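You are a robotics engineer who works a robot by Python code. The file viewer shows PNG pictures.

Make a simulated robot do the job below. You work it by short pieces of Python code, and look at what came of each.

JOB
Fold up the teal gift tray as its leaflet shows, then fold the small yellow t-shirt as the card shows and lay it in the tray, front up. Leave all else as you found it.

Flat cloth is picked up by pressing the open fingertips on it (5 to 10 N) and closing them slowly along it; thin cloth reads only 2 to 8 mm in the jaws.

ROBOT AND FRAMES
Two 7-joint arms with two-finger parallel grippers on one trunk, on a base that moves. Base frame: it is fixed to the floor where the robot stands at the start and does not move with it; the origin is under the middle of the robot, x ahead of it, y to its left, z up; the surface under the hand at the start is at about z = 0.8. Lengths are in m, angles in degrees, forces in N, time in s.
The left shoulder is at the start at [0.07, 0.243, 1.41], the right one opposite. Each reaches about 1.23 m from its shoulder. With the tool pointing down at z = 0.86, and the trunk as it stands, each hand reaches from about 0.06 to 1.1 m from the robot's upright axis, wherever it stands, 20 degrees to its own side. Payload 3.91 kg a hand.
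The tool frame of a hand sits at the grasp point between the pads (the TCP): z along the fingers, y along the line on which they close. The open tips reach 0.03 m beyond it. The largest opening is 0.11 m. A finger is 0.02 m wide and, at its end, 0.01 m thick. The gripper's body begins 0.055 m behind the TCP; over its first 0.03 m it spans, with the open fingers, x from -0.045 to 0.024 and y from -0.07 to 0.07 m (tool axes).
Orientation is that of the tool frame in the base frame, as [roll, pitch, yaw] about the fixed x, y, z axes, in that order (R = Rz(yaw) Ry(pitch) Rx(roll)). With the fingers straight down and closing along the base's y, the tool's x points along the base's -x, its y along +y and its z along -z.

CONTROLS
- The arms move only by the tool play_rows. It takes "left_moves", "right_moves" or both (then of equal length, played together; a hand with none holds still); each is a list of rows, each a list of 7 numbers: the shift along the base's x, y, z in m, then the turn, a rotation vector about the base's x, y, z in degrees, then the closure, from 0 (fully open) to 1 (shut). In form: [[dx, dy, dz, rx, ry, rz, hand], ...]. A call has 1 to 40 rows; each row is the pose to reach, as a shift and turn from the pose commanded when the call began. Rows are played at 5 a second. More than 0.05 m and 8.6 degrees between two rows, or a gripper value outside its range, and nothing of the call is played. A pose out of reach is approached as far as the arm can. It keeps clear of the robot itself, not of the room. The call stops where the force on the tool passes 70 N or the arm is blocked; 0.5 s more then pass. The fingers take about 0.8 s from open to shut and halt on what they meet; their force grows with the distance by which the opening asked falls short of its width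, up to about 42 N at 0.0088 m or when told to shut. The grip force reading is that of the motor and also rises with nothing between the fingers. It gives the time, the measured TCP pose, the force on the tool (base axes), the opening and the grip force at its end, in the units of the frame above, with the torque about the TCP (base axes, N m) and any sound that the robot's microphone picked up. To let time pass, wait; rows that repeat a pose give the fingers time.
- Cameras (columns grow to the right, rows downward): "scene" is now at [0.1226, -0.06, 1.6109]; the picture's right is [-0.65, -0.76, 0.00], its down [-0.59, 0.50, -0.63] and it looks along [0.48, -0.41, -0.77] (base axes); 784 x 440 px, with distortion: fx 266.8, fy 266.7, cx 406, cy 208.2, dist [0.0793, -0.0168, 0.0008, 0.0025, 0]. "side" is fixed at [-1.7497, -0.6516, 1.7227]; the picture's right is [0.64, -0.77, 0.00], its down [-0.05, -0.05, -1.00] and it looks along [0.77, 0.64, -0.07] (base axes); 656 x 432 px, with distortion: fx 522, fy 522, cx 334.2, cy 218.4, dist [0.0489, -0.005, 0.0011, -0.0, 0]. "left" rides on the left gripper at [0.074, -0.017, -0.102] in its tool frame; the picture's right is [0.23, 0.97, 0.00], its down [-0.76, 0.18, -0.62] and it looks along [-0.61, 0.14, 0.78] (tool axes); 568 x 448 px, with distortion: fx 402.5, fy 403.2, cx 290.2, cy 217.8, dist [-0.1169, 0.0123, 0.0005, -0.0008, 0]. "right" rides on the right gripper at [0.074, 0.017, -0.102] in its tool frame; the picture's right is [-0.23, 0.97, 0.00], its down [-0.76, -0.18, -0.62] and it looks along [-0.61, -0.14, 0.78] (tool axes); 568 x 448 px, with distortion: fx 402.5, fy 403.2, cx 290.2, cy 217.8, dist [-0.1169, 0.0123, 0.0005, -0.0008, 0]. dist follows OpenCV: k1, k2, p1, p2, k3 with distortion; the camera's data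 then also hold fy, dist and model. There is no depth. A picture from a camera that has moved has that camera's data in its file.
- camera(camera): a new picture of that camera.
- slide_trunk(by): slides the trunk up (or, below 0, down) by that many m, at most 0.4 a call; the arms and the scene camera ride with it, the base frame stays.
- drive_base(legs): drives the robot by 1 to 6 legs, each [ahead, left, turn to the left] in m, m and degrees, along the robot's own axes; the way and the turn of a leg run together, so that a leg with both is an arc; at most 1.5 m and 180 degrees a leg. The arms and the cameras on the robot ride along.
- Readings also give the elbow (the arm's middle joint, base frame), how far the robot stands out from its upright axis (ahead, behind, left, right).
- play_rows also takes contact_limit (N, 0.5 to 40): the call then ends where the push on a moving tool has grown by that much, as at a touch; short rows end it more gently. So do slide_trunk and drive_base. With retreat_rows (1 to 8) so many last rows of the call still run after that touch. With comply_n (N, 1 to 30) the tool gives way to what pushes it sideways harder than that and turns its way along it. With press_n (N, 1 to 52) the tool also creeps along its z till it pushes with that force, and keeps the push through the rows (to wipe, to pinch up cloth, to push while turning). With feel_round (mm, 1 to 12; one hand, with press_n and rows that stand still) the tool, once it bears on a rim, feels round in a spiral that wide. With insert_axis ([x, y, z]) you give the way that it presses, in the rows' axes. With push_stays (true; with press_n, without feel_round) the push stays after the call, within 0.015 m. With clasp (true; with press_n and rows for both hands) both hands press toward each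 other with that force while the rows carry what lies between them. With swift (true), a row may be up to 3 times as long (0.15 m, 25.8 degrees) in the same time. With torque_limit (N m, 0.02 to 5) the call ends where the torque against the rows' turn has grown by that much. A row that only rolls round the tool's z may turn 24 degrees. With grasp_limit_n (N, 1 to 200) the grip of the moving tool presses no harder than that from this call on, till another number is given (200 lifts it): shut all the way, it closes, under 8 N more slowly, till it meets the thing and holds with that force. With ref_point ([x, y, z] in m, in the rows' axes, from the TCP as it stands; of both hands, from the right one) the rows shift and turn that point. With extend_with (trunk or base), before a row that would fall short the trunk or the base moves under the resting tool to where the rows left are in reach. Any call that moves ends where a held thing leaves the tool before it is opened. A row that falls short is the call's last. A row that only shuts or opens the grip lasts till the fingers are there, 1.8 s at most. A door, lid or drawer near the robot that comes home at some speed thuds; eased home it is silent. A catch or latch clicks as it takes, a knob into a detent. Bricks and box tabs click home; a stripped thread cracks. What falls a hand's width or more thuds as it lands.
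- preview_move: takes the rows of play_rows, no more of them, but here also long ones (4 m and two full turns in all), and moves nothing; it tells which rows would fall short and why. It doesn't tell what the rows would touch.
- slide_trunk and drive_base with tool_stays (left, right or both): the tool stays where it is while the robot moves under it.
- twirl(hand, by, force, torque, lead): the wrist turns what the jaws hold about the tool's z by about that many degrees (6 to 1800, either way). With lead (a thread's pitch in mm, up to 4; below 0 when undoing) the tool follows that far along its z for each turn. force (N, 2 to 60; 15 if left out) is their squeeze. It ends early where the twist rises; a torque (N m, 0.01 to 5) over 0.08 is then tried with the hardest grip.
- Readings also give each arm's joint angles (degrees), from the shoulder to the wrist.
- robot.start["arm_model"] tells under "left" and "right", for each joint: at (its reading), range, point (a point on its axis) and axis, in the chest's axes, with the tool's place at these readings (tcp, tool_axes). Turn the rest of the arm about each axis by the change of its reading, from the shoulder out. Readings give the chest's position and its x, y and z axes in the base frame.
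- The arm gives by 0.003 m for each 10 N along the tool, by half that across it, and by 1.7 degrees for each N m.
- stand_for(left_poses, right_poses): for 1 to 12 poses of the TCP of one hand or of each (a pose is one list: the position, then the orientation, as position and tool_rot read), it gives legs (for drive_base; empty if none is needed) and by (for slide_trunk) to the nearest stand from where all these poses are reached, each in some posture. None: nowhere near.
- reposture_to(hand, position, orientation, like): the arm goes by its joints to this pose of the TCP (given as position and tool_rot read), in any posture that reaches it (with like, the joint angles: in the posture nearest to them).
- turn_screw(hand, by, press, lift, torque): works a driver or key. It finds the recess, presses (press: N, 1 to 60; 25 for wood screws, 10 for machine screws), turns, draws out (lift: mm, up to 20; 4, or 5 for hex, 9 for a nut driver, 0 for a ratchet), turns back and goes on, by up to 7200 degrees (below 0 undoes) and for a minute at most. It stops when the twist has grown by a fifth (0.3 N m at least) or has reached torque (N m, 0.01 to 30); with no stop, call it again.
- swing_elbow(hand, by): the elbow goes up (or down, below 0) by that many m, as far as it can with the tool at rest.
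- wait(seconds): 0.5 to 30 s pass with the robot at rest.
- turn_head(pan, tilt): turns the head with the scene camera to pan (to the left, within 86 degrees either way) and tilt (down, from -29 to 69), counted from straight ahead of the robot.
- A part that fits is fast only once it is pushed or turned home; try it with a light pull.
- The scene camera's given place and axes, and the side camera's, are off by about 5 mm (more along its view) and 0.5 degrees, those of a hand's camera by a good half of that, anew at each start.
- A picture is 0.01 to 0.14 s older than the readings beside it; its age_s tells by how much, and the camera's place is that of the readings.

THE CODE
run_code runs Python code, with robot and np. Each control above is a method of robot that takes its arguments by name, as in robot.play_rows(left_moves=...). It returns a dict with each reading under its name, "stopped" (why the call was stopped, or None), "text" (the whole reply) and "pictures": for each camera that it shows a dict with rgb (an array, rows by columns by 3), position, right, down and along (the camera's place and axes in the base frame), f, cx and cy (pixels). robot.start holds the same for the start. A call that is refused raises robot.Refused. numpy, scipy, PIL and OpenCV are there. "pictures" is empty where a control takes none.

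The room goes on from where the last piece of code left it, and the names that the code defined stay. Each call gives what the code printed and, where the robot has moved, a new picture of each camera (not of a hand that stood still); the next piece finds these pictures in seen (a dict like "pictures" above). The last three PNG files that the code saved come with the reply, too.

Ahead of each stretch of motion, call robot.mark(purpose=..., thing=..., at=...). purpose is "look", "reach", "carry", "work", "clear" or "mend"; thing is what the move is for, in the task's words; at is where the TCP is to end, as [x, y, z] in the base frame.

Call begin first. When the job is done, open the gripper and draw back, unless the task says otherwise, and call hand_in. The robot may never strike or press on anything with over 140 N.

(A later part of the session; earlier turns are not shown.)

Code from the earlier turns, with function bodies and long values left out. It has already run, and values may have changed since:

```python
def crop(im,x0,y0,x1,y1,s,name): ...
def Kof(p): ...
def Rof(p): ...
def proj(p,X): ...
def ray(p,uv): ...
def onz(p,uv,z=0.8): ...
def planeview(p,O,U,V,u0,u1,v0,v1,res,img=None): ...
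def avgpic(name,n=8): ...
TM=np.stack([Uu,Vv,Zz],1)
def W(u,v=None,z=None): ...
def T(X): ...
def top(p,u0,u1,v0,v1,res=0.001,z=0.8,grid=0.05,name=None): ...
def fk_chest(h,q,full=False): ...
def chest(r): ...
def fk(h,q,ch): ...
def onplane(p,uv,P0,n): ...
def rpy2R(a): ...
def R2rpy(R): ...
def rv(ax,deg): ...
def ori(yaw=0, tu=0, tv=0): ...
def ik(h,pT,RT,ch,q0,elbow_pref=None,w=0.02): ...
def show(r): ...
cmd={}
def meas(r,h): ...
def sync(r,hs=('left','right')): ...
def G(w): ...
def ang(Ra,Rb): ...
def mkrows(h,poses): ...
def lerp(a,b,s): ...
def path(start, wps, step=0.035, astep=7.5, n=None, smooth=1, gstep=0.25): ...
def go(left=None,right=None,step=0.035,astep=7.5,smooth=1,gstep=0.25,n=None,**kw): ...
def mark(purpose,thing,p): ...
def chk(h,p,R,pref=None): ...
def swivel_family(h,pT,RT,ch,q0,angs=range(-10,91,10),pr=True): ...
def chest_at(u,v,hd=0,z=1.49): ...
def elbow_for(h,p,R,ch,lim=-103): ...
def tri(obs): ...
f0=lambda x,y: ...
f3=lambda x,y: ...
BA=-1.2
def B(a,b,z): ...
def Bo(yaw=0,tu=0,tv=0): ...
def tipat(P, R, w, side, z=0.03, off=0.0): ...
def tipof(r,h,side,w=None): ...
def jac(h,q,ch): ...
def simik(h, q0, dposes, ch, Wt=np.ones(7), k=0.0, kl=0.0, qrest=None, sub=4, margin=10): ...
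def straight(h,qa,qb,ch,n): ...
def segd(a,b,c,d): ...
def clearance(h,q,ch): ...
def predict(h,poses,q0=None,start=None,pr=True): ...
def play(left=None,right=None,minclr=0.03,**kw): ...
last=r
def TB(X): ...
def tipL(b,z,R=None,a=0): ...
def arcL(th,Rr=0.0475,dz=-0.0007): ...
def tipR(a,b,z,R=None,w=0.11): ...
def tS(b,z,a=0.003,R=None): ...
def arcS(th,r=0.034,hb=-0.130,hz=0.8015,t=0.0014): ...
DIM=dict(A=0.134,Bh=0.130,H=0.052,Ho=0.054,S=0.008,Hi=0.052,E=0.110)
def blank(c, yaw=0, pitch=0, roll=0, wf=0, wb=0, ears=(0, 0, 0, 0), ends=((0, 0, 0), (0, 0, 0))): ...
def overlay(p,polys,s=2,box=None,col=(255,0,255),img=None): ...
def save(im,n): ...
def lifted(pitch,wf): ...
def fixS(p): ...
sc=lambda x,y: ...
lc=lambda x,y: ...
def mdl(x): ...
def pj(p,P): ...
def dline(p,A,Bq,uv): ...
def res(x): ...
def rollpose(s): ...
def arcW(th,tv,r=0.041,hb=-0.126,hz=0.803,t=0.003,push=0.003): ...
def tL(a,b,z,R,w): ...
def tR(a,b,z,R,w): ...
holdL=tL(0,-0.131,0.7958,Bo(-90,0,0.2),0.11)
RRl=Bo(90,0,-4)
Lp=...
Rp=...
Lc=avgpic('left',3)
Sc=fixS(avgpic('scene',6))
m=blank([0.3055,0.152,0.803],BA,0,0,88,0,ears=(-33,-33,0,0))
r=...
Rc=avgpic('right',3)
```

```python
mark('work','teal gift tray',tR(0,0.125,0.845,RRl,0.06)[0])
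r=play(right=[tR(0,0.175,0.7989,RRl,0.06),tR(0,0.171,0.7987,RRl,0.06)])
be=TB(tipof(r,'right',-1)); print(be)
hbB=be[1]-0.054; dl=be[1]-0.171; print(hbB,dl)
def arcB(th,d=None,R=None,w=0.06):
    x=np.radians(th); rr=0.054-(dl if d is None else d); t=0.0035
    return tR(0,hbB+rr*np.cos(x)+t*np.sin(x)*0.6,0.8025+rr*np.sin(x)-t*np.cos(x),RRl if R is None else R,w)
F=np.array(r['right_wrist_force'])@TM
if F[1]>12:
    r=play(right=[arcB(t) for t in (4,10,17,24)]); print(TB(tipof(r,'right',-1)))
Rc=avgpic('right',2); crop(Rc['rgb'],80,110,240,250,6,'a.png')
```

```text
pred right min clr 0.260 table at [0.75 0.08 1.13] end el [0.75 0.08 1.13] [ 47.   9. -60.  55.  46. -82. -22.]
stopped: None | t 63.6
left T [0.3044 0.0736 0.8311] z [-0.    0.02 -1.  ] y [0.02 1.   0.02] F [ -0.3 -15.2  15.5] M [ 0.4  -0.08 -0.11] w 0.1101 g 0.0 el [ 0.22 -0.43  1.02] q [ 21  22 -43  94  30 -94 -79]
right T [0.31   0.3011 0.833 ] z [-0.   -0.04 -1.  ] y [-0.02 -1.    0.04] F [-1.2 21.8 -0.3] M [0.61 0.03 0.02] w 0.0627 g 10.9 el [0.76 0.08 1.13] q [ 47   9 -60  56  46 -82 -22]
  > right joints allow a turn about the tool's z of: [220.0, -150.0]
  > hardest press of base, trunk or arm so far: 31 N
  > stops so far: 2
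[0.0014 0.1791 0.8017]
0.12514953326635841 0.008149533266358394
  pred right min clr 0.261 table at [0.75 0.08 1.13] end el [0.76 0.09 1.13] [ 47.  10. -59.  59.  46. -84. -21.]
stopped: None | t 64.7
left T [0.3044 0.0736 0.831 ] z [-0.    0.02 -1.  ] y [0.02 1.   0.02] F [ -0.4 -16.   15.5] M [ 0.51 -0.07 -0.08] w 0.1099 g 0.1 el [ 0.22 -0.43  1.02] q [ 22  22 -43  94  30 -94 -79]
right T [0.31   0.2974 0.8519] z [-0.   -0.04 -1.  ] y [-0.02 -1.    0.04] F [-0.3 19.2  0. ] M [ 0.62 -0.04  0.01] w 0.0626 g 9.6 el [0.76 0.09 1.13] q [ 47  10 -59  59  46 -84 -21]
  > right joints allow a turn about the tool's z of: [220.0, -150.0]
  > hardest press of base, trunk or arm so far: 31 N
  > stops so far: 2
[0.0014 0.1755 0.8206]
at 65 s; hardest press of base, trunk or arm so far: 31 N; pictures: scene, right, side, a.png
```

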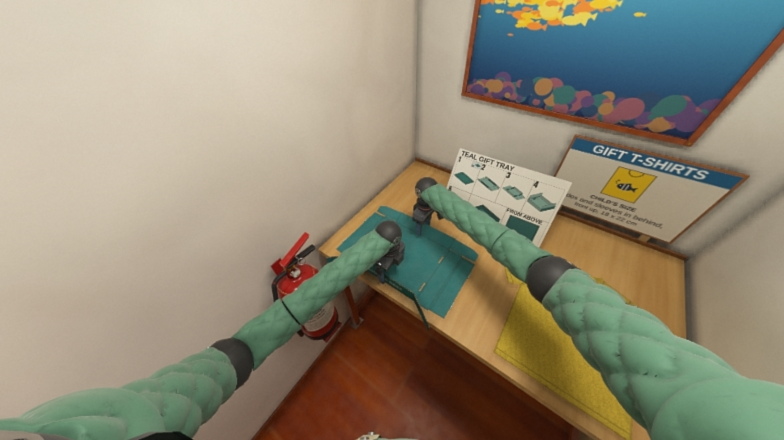

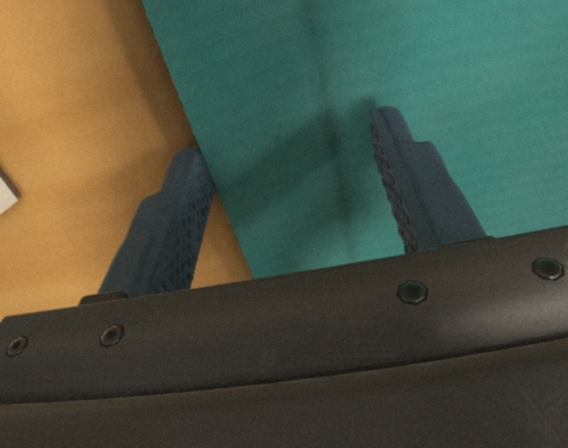

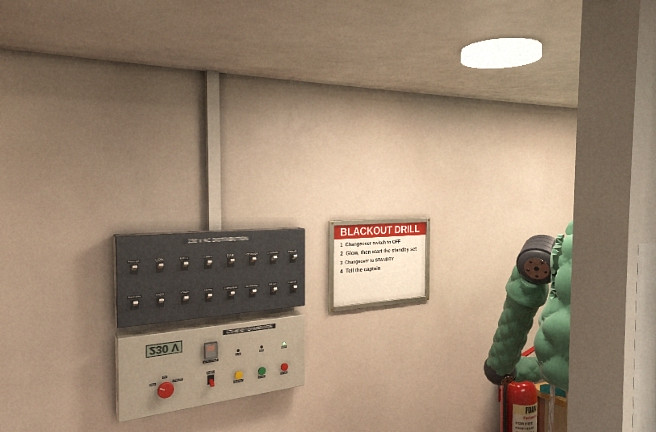

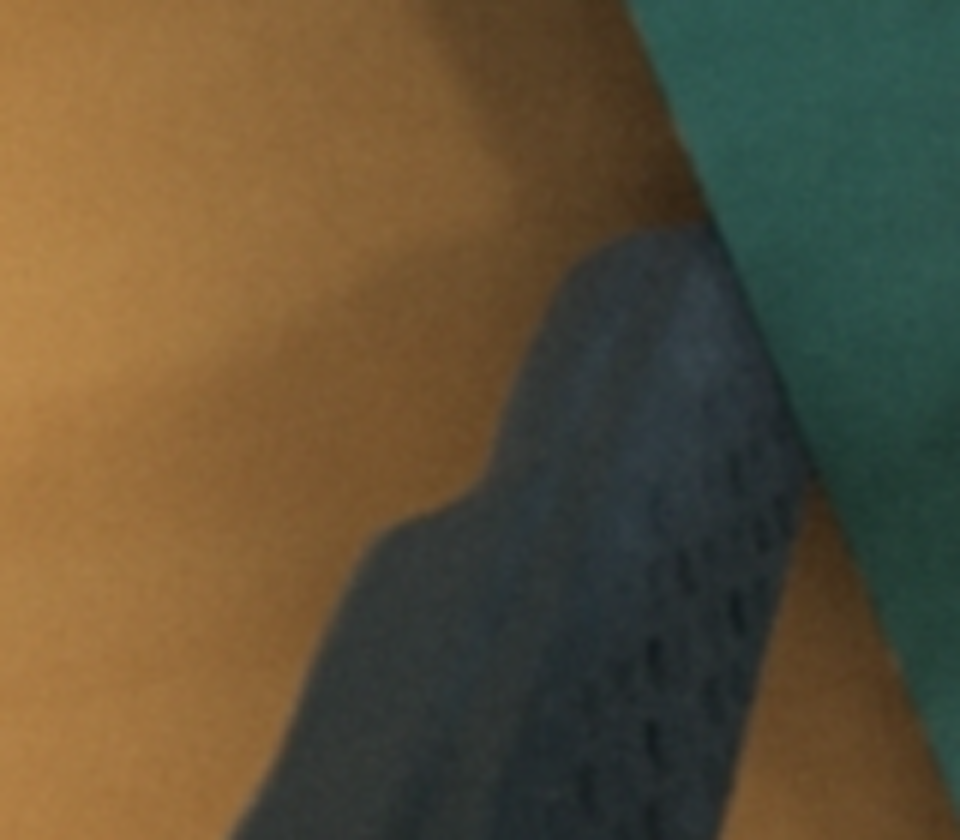

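```python
def arcB2(th,Fr,R=None,w=0.06,Ft=6.8,c=0.00040):
    x=np.radians(th); er=np.array([np.cos(x),np.sin(x)]); et=np.array([-np.sin(x),np.cos(x)])
    P=np.array([hbB+0.0003,0.803])+0.054*er-0.003*et+c*(-Fr*er+Ft*et)
    return tR(0,P[0],P[1],RRl if R is None else R,w)
print(TB(cmd['right'][0]),TB(arcB2(22,18)[0]))
r=play(right=[arcB2(30,16),arcB2(39,15),arcB2(48,14),arcB2(56,14)]); print(TB(tipof(r,'right',-1)))
Rc=avgpic('right',2); crop(Rc['rgb'],80,110,240,250,6,'a.png')
```

```text
[0.     0.1401 0.85  ] [-0.      0.1411  0.8523]
  pred right min clr 0.261 table at [0.77 0.09 1.13] end el [0.77 0.09 1.13] [ 47.  11. -59.  64.  46. -87. -18.]
stopped: None | t 65.9
left T [0.3042 0.0762 0.831 ] z [-0.    0.02 -1.  ] y [0.02 1.   0.02] F [ 0.2 -4.6 12.7] M [ 0.5  -0.08 -0.07] w 0.1099 g 0.1 el [ 0.22 -0.43  1.02] q [ 22  22 -43  94  30 -94 -79]
right T [0.3083 0.2761 0.8752] z [-0.   -0.06 -1.  ] y [-0.02 -1.    0.06] F [-0.2  0.1  0. ] M [-0.04 -0.03  0.  ] w 0.0602 g 0.1 el [0.77 0.09 1.13] q [ 47  11 -59  64  47 -87 -19]
  > right joints allow a turn about the tool's z of: [210.0, -160.0]
  > hardest press of base, trunk or arm so far: 31 N
  > stops so far: 2
[0.0002 0.1522 0.8433]
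at 66 s; hardest press of base, trunk or arm so far: 31 N; pictures: scene, right, side, a.png
```

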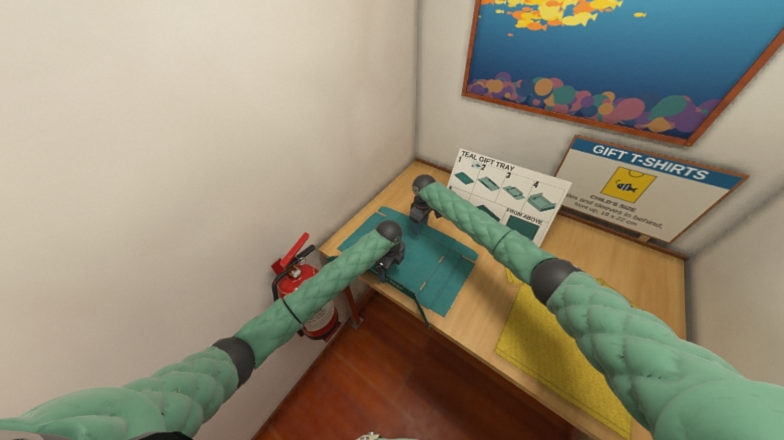

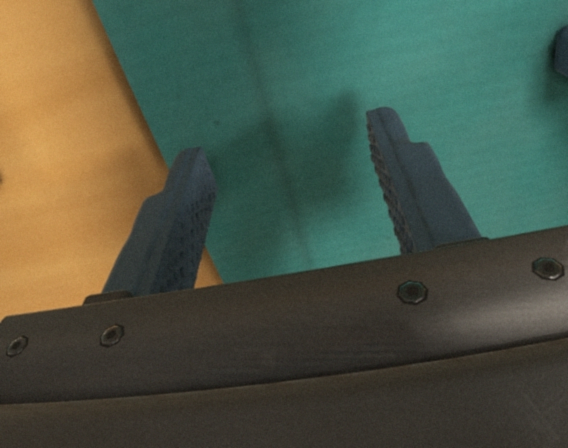

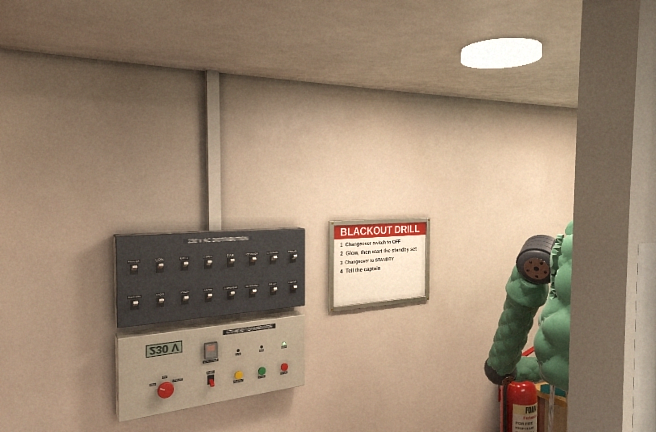

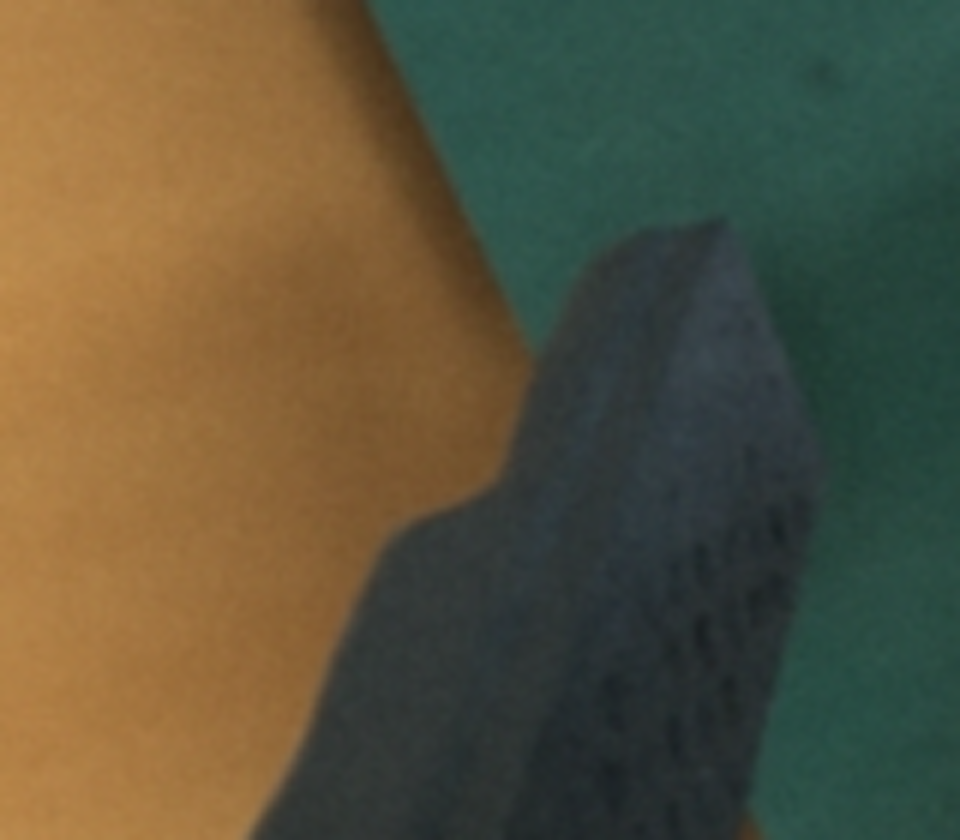

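```python
Rc=avgpic('right',3); Sc=fixS(avgpic('scene',6))
top(Rc,0.22,0.38,0.22,0.38,0.0002,grid=0.01,z=0.803,name='a.png'); print(T(Rc['position']))
ms={}
for wb in (0,15): ms['w%d'%wb]=blank([0.3065,0.152,0.803],BA,0,0,88,wb)['wallB']; ms['e%d'%wb]=blank([0.3065,0.152,0.803],BA,0,0,88,wb)['earBR'];ms['f%d'%wb]=blank([0.3065,0.152,0.803],BA,0,0,88,wb)['earBL']
save(overlay(Sc,ms,9,(360,195,490,285)),'b.png')
```

```text
[0.3812 0.2639 0.9779]
at 66 s; hardest press of base, trunk or arm so far: 31 N; pictures: a.png, b.png
```

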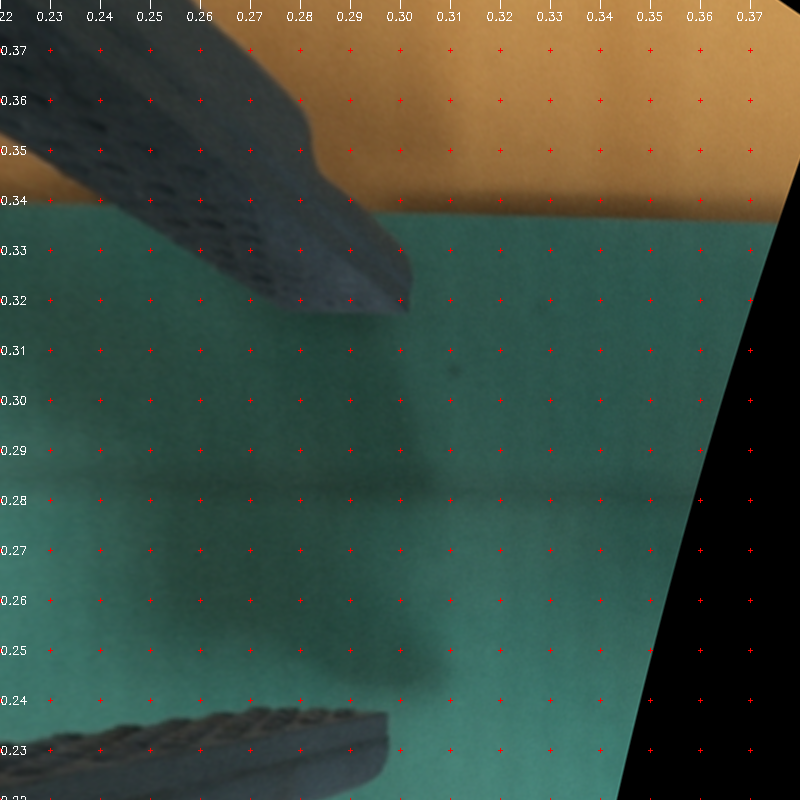

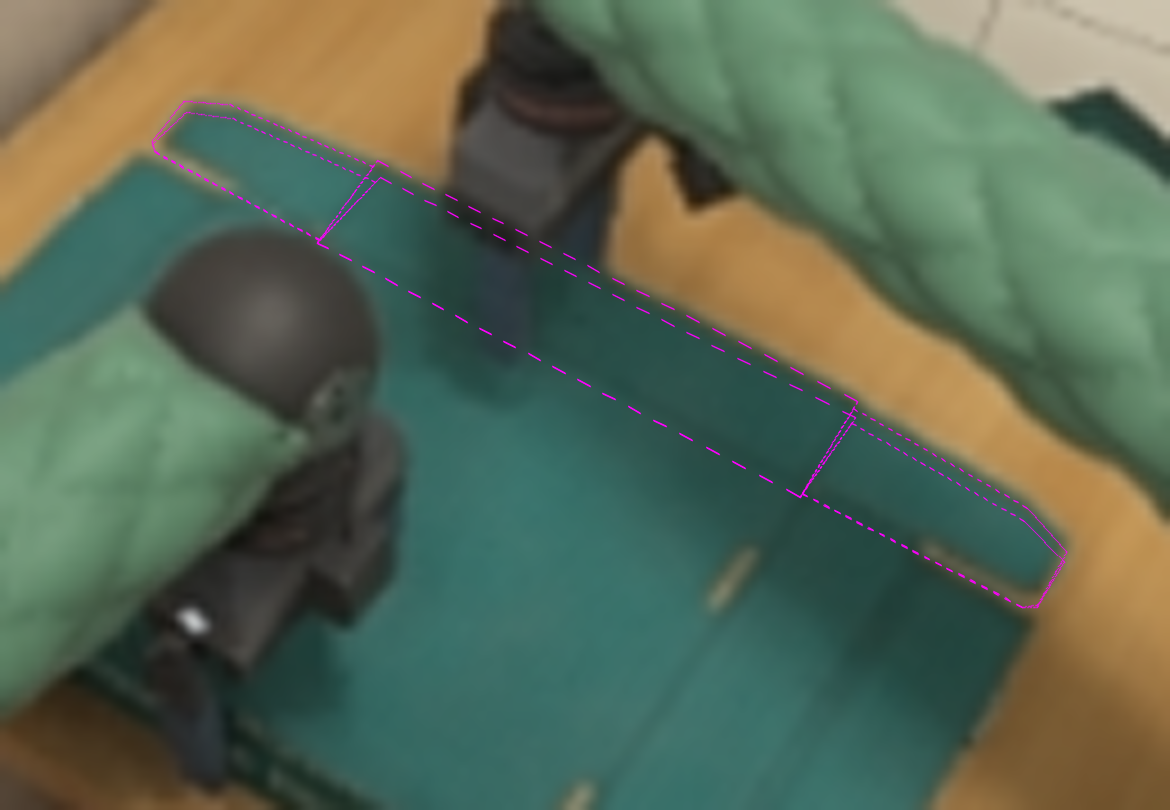

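```python
hbB=0.1275
def cornerB(th,Fr,Ft=6.8,below=0.007,tv=-9,w=0.05,c=0.00045):
    x=np.radians(th); er=np.array([np.cos(x),np.sin(x)]); et=np.array([-np.sin(x),np.cos(x)])
    P=np.array([hbB,0.803])+0.054*er-0.003*et+np.array([c+0.00015,c])*(-Fr*er+Ft*et); R=Bo(90,0,tv)
    return tipat(B(0,P[0],P[1]),R,w,-1,z=0.03-below)
def arcBW(th,tv=-12,w=0.04,r=0.042,hz=0.803,t=0.003,push=0.003):
    x=np.radians(th); return tR(0,hbB+r*np.cos(x)+(t-push)*np.sin(x),hz+r*np.sin(x)-(t-push*0.8)*np.cos(x),Bo(90,0,tv),w)
R9=Bo(90,0,-9)
ap=path(cmd['right'],[tR(0,0.186,0.828,R9,0.055),tR(0,0.190,0.806,R9,0.05)],step=0.018,smooth=0.3)+[tR(0,0.187,0.8018,R9,0.05),tR(0,0.181,0.8018,R9,0.05)]
seq=ap+[cornerB(11,9,3,below=0.0075),cornerB(18,14,5),cornerB(27,14),cornerB(37,12),cornerB(48,9),cornerB(60,6),cornerB(72,5,below=0.009)]
for s_ in seq[-9:]: print(TB(s_[0]+s_[1]@np.array([0,-0.025,0.03])))
full=seq+[arcBW(t) for t in (88,104,120,136,150,162,170)]
play(right=full,preview=True)
mark('work','teal gift tray',arcBW(170)[0])
r=play(right=seq); print(TB(tipof(r,'right',-1)))
```

```text
[-0.      0.187   0.8018]
[-0.      0.181   0.8018]
[0.     0.1743 0.8035]
[-0.      0.1698  0.8101]
[0.     0.1665 0.8178]
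[-0.      0.1631  0.8254]
[-0.      0.1581  0.8332]
[0.     0.1507 0.8405]
[0.     0.1408 0.8433]
  pred right min clr 0.237 table at [0.77 0.07 1.11] end el [0.77 0.07 1.11] [ 44.   9. -57.  63.  51. -89. -19.]
every row is in reach
  pred right min clr 0.261 table at [0.76 0.09 1.13] end el [0.76 0.09 1.13] [ 47.  10. -57.  62.  51. -89. -21.]
stopped: None | t 69.1
left T [0.3045 0.0744 0.831 ] z [-0.    0.02 -1.  ] y [0.02 1.   0.02] F [  0.2 -11.9  14.1] M [ 0.5  -0.08 -0.1 ] w 0.1101 g 0.0 el [ 0.22 -0.43  1.02] q [ 22  22 -43  94  30 -94 -79]
right T [0.3089 0.2743 0.8797] z [-0.01 -0.14 -0.99] y [-0.02 -0.99  0.14] F [0.7 6.7 2.8] M [ 0.26 -0.09 -0.02] w 0.051 g 2.8 el [0.77 0.09 1.13] q [ 47  10 -57  62  51 -89 -20]
  > right joints allow a turn about the tool's z of: [210.0, -150.0]
  > hardest press of base, trunk or arm so far: 31 N
  > stops so far: 2
[0.0008 0.1432 0.8463]
at 69 s; hardest press of base, trunk or arm so far: 31 N; pictures: scene, right, side
```

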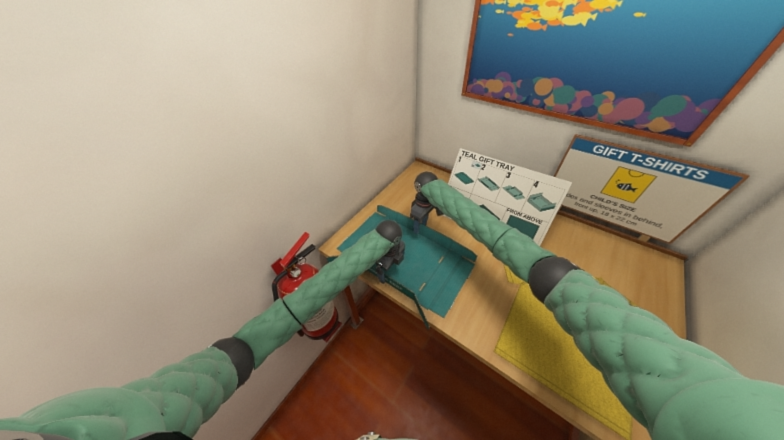

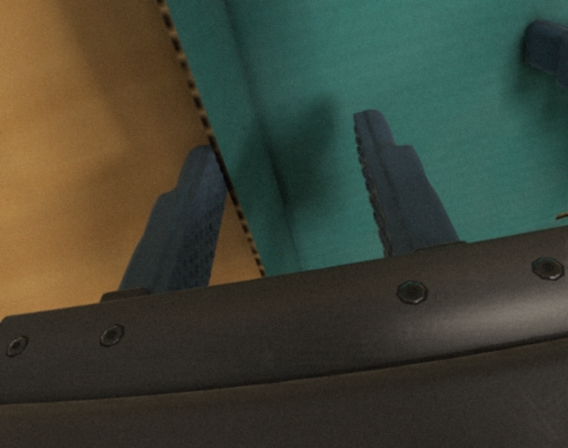

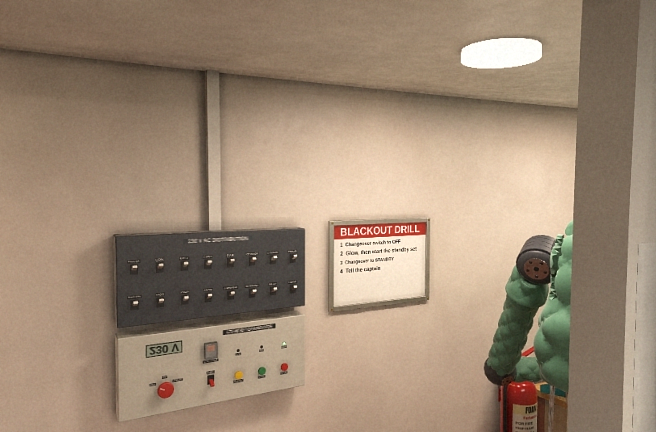

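```python
hbB=0.126
r=play(right=[arcBW(t) for t in (88,104,120,136,146,154)]); print(TB(tipof(r,'right',-1)))
Sc=fixS(avgpic('scene',4))
m=blank([0.3065,0.152,0.803],BA,0,0,88,150)
save(overlay(Sc,{k:m[k] for k in ('wallB','earBR','earBL')},9,(360,195,490,285)),'b.png')
```

```text
pred right min clr 0.242 table at [0.77 0.07 1.11] end el [0.77 0.07 1.11] [ 44.  10. -58.  64.  52. -90. -18.]
stopped: None | t 70.8
left T [0.3045 0.0745 0.831 ] z [-0.    0.02 -1.  ] y [0.02 1.   0.02] F [  0.3 -12.1  14.7] M [ 0.5  -0.05 -0.14] w 0.1101 g 0.1 el [ 0.22 -0.43  1.02] q [ 22  22 -43  93  30 -94 -79]
right T [0.3073 0.2291 0.8634] z [-0.01 -0.19 -0.98] y [-0.02 -0.98  0.19] F [ 1.4  7.4 15.2] M [ 0.49 -0.11  0.05] w 0.0405 g 1.7 el [0.77 0.07 1.11] q [ 44  10 -57  64  51 -90 -18]
  > right joints allow a turn about the tool's z of: [210.0, -160.0]
  > hardest press of base, trunk or arm so far: 31 N
  > stops so far: 2
[0.0002 0.0912 0.8301]
at 71 s; hardest press of base, trunk or arm so far: 31 N; pictures: scene, right, side, b.png
```

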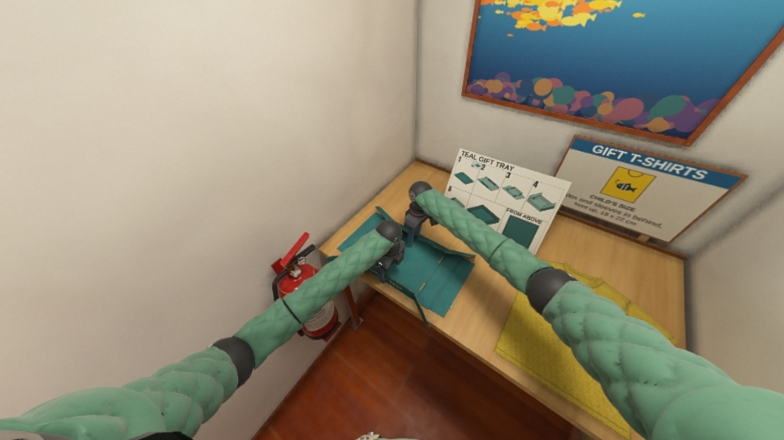

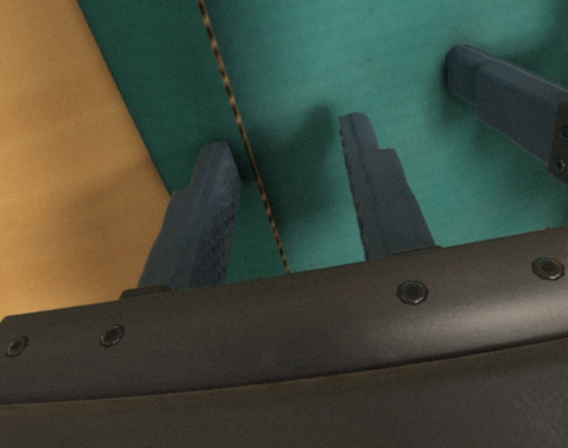

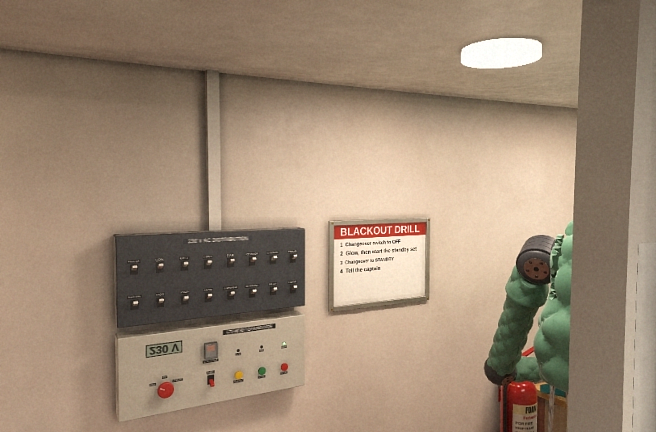

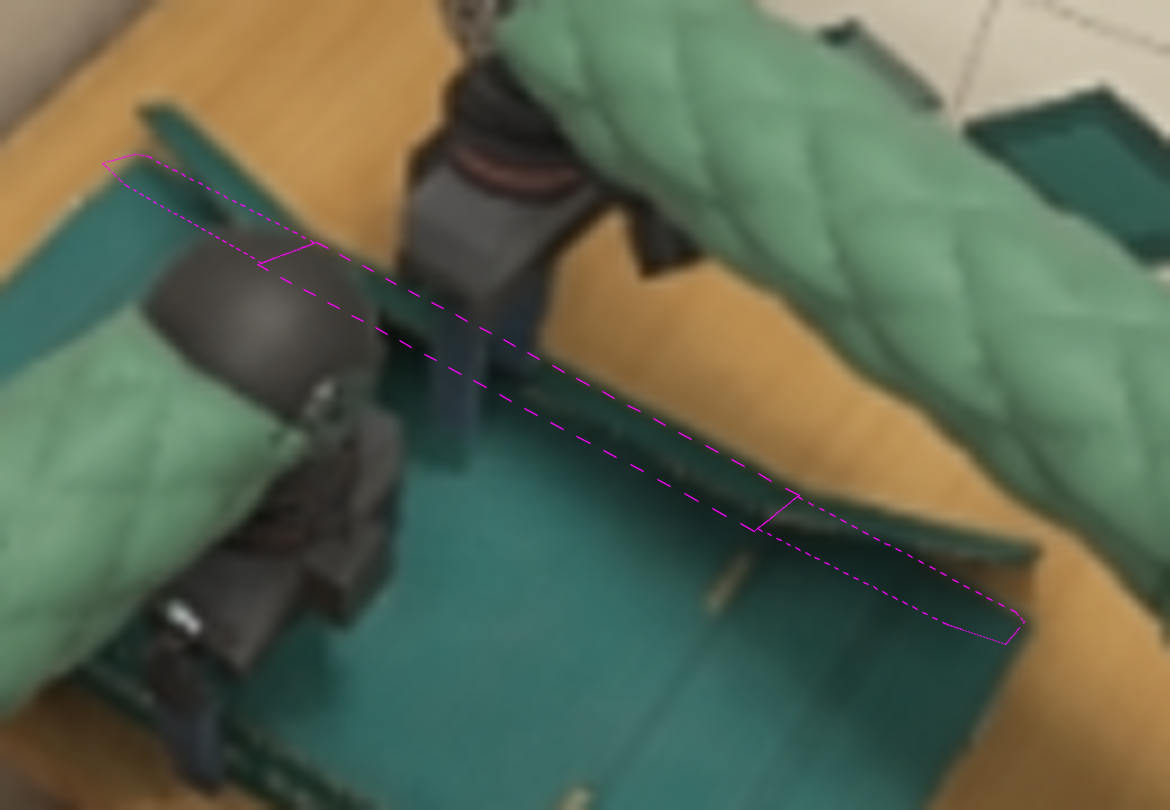

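```python
r=play(right=[arcBW(t,tv=-10) for t in (162,169,169,169,169)]); print(TB(tipof(r,'right',-1)))
Sd=fixS(avgpic('scene',2))
mark('clear','teal gift tray',tR(0,0.15,0.865,Bo(90,0,-8),0.04)[0])
r=play(right=[arcBW(t,tv=-10,push=0) for t in (152,130,108,88)]+[tR(0,0.142,0.848,Bo(90,0,-8),0.04),tR(0,0.150,0.865,Bo(90,0,-5),0.04)]); print(TB(tipof(r,'right',-1)))
Sc=fixS(avgpic('scene',6)); Rc=avgpic('right',3)
m=blank([0.3065,0.151,0.803],BA,0,0,88,83,ears=(-33,-33,-30,-30))
save(overlay(Sd,{},7,(320,185,490,335)),'a.png');save(overlay(Sc,m,7,(320,185,490,335)),'b.png'); save(overlay(Rc,m,2),'c.png')
```

```text
pred right min clr 0.239 table at [0.77 0.07 1.11] end el [0.77 0.07 1.11] [ 44.  10. -58.  65.  49. -89. -17.]
stopped: None | t 73.6
left T [0.3044 0.0746 0.8311] z [-0.    0.02 -1.  ] y [0.02 1.   0.02] F [  0.8 -11.   13.5] M [ 0.43 -0.06 -0.11] w 0.1101 g 0.1 el [ 0.22 -0.43  1.02] q [ 22  22 -43  93  30 -94 -79]
right T [0.307  0.2221 0.8518] z [-0.   -0.16 -0.99] y [-0.03 -0.99  0.16] F [ 3.6  0.6 14.3] M [ 0.22 -0.12 -0.02] w 0.0398 g 0.0 el [0.78 0.07 1.1 ] q [ 44  10 -58  65  50 -89 -17]
  > right joints allow a turn about the tool's z of: [210.0, -160.0]
  > hardest press of base, trunk or arm so far: 31 N
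  > stops so far: 2
[0.0001 0.0849 0.819 ]
  pred right min clr 0.242 table at [0.77 0.07 1.11] end el [0.77 0.09 1.14] [ 48.  11. -58.  64.  48. -90. -19.]
stopped: None | t 75.2
left T [0.3039 0.0767 0.831 ] z [-0.    0.02 -1.  ] y [0.02 1.   0.02] F [-0.7 -3.6 12. ] M [ 0.48 -0.04 -0.09] w 0.1101 g 0.1 el [ 0.22 -0.43  1.02] q [ 22  22 -43  94  30 -94 -79]
right T [0.3085 0.2838 0.8975] z [-0.   -0.09 -1.  ] y [-0.02 -1.    0.09] F [ 0.1 -0.2  0.3] M [ 0.03  0.01 -0.01] w 0.04 g 0.0 el [0.77 0.1  1.13] q [ 48  11 -57  64  48 -90 -19]
  > right joints allow a turn about the tool's z of: [210.0, -160.0]
  > hardest press of base, trunk or arm so far: 31 N
  > stops so far: 2
[0.0003 0.1491 0.8659]
at 75 s; hardest press of base, trunk or arm so far: 31 N; pictures: scene, right, side, a.png, b.png, c.png
```

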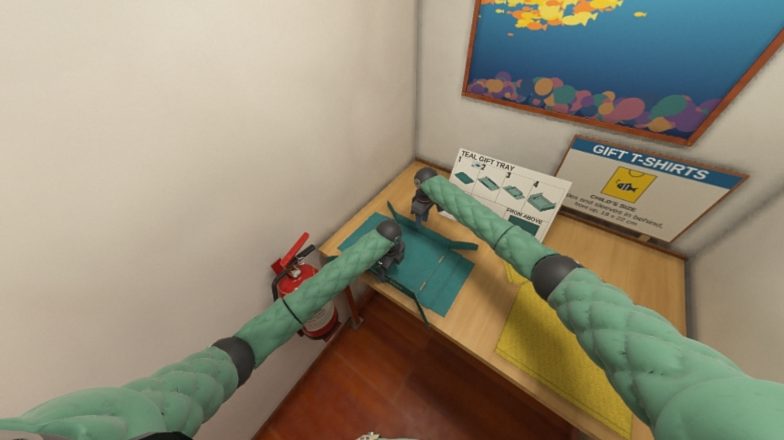

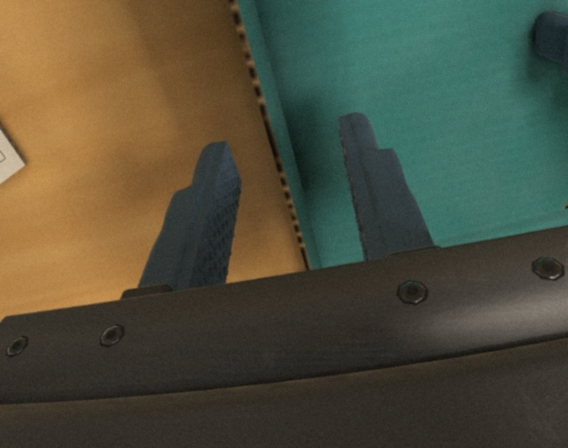

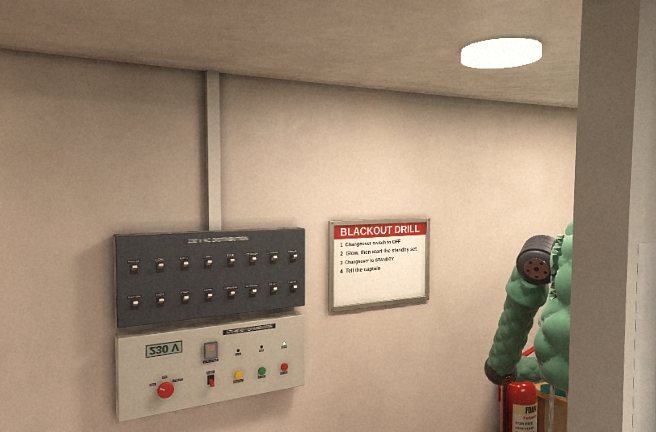

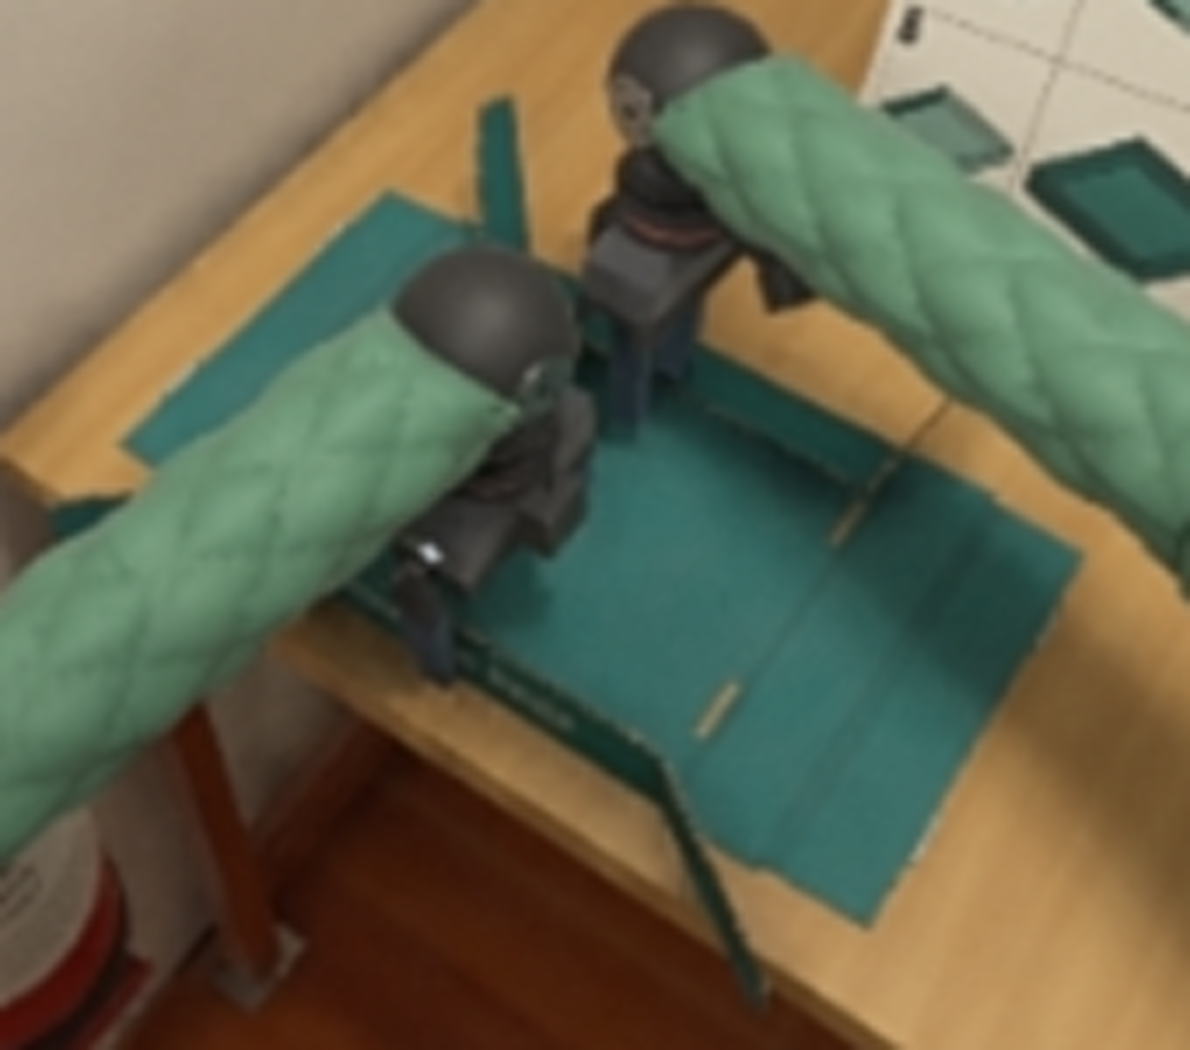

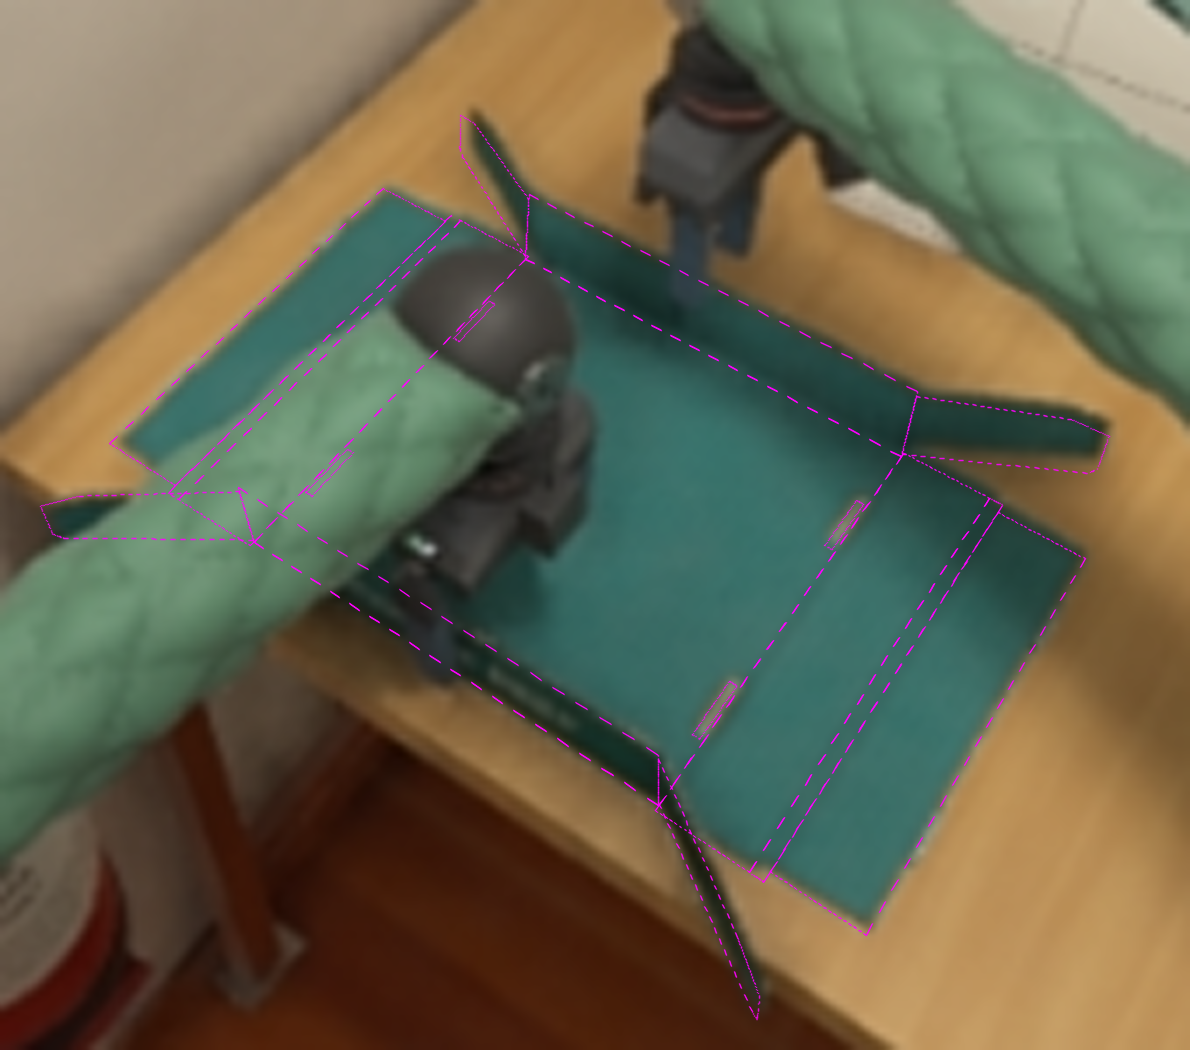

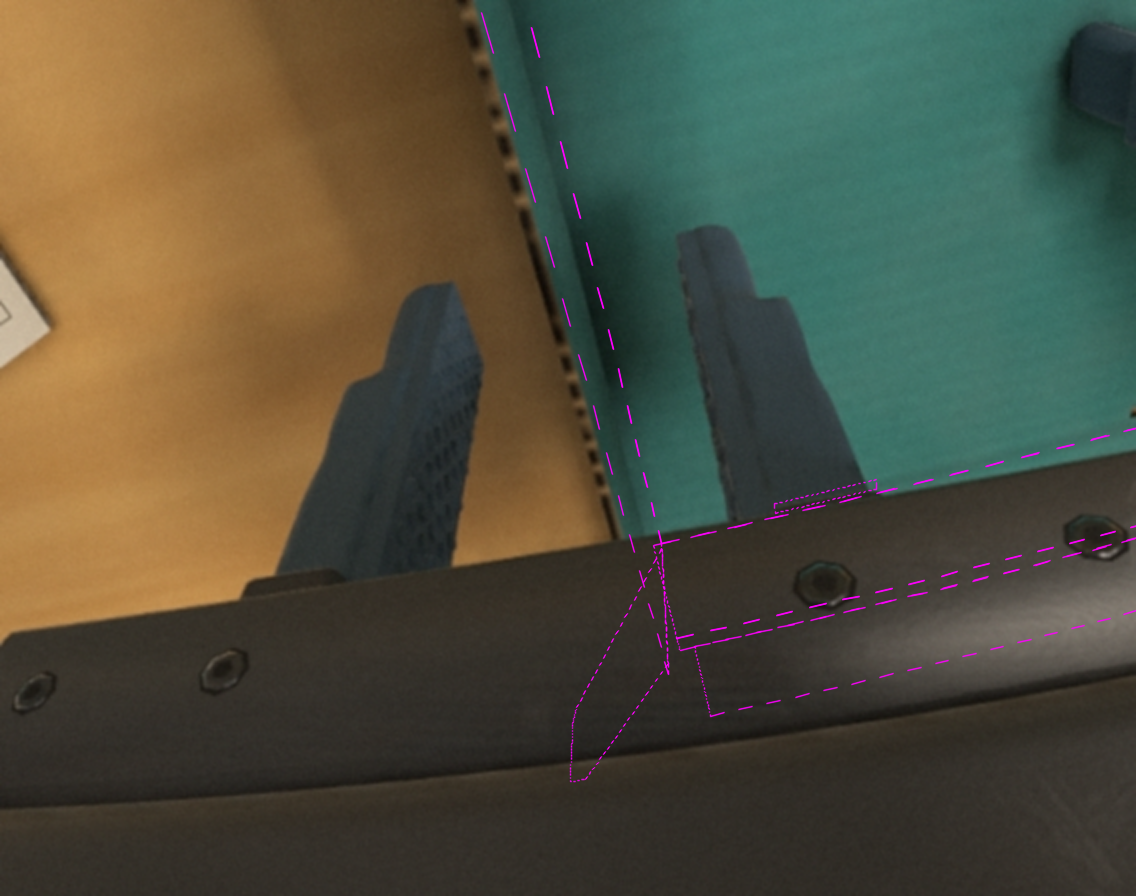

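```python
BC=np.array([0.3065,0.154,0]); DIM['Bh']=0.127
print(TB(tipof(last,'left',-1)))
R0L=Bo(-90,0,1)
mark('carry','teal gift tray',tL(0,-0.131+0.055,0.805,R0L,0.11)[0])
Lp=[tL(0,-0.133,0.801,R0L,0.11),tL(0,-0.132,0.805,R0L,0.11)]+path(tL(0,-0.132,0.805,R0L,0.11),[tL(0,-0.131+0.055,0.805,R0L,0.11)],step=0.012)
Rp=path(cmd['right'],[(B(0.03,0.16,0.915),Bo(90),G(0.06)),(B(0.13,0.15,0.915),Bo(90),0)],n=len(Lp))
r=play(left=Lp,right=Rp); print(TB(tipof(r,'left',-1)))
Lc=avgpic('left',3); Sc=fixS(avgpic('scene',6)); Rc=avgpic('right',3)
m=blank(B(0,0.055,0.803),BA,0,0,85,85,ears=(-33,-33,-35,-35))
save(overlay(Lc,m,2),'a.png');save(overlay(Sc,m,7,(320,175,500,325)),'b.png'); save(overlay(Rc,m,2),'c.png')
```

```text
[-0.0013 -0.1319  0.8   ]
  pred left min clr 0.102 lever at [ 0.22 -0.39  1.02] end el [ 0.22 -0.38  1.02] [ 26.  18. -43.  87.  30. -93. -80.]
  pred right min clr 0.216 wallR at [0.9  0.11 1.13] end el [0.9  0.11 1.13] [ 43.  25. -56.  82.  47. -91. -17.]
stopped: None | t 78.0
left T [0.3065 0.1329 0.8359] z [-0.    0.02 -1.  ] y [0.02 1.   0.02] F [-0.3 -0.1  0.2] M [ 0.01 -0.04  0.  ] w 0.1101 g 0.0 el [ 0.23 -0.37  1.02] q [ 26  18 -44  87  30 -93 -79]
right T [0.4399 0.3007 0.9156] z [-0.  0. -1.] y [-0.02 -1.   -0.  ] F [-0.3 -0.1  0.1] M [ 0.01 -0.04  0.01] w 0.1099 g 0.1 el [0.91 0.11 1.13] q [ 43  25 -57  82  47 -91 -17]
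  > left joints allow a turn about the tool's z of: [110.0, -140.0]
  > right joints allow a turn about the tool's z of: [230.0, -160.0]
  > hardest press of base, trunk or arm so far: 31 N
  > stops so far: 2
[ 0.0006 -0.0756  0.8049]
at 78 s; hardest press of base, trunk or arm so far: 31 N; pictures: scene, right, left, side, a.png, b.png, c.png
```

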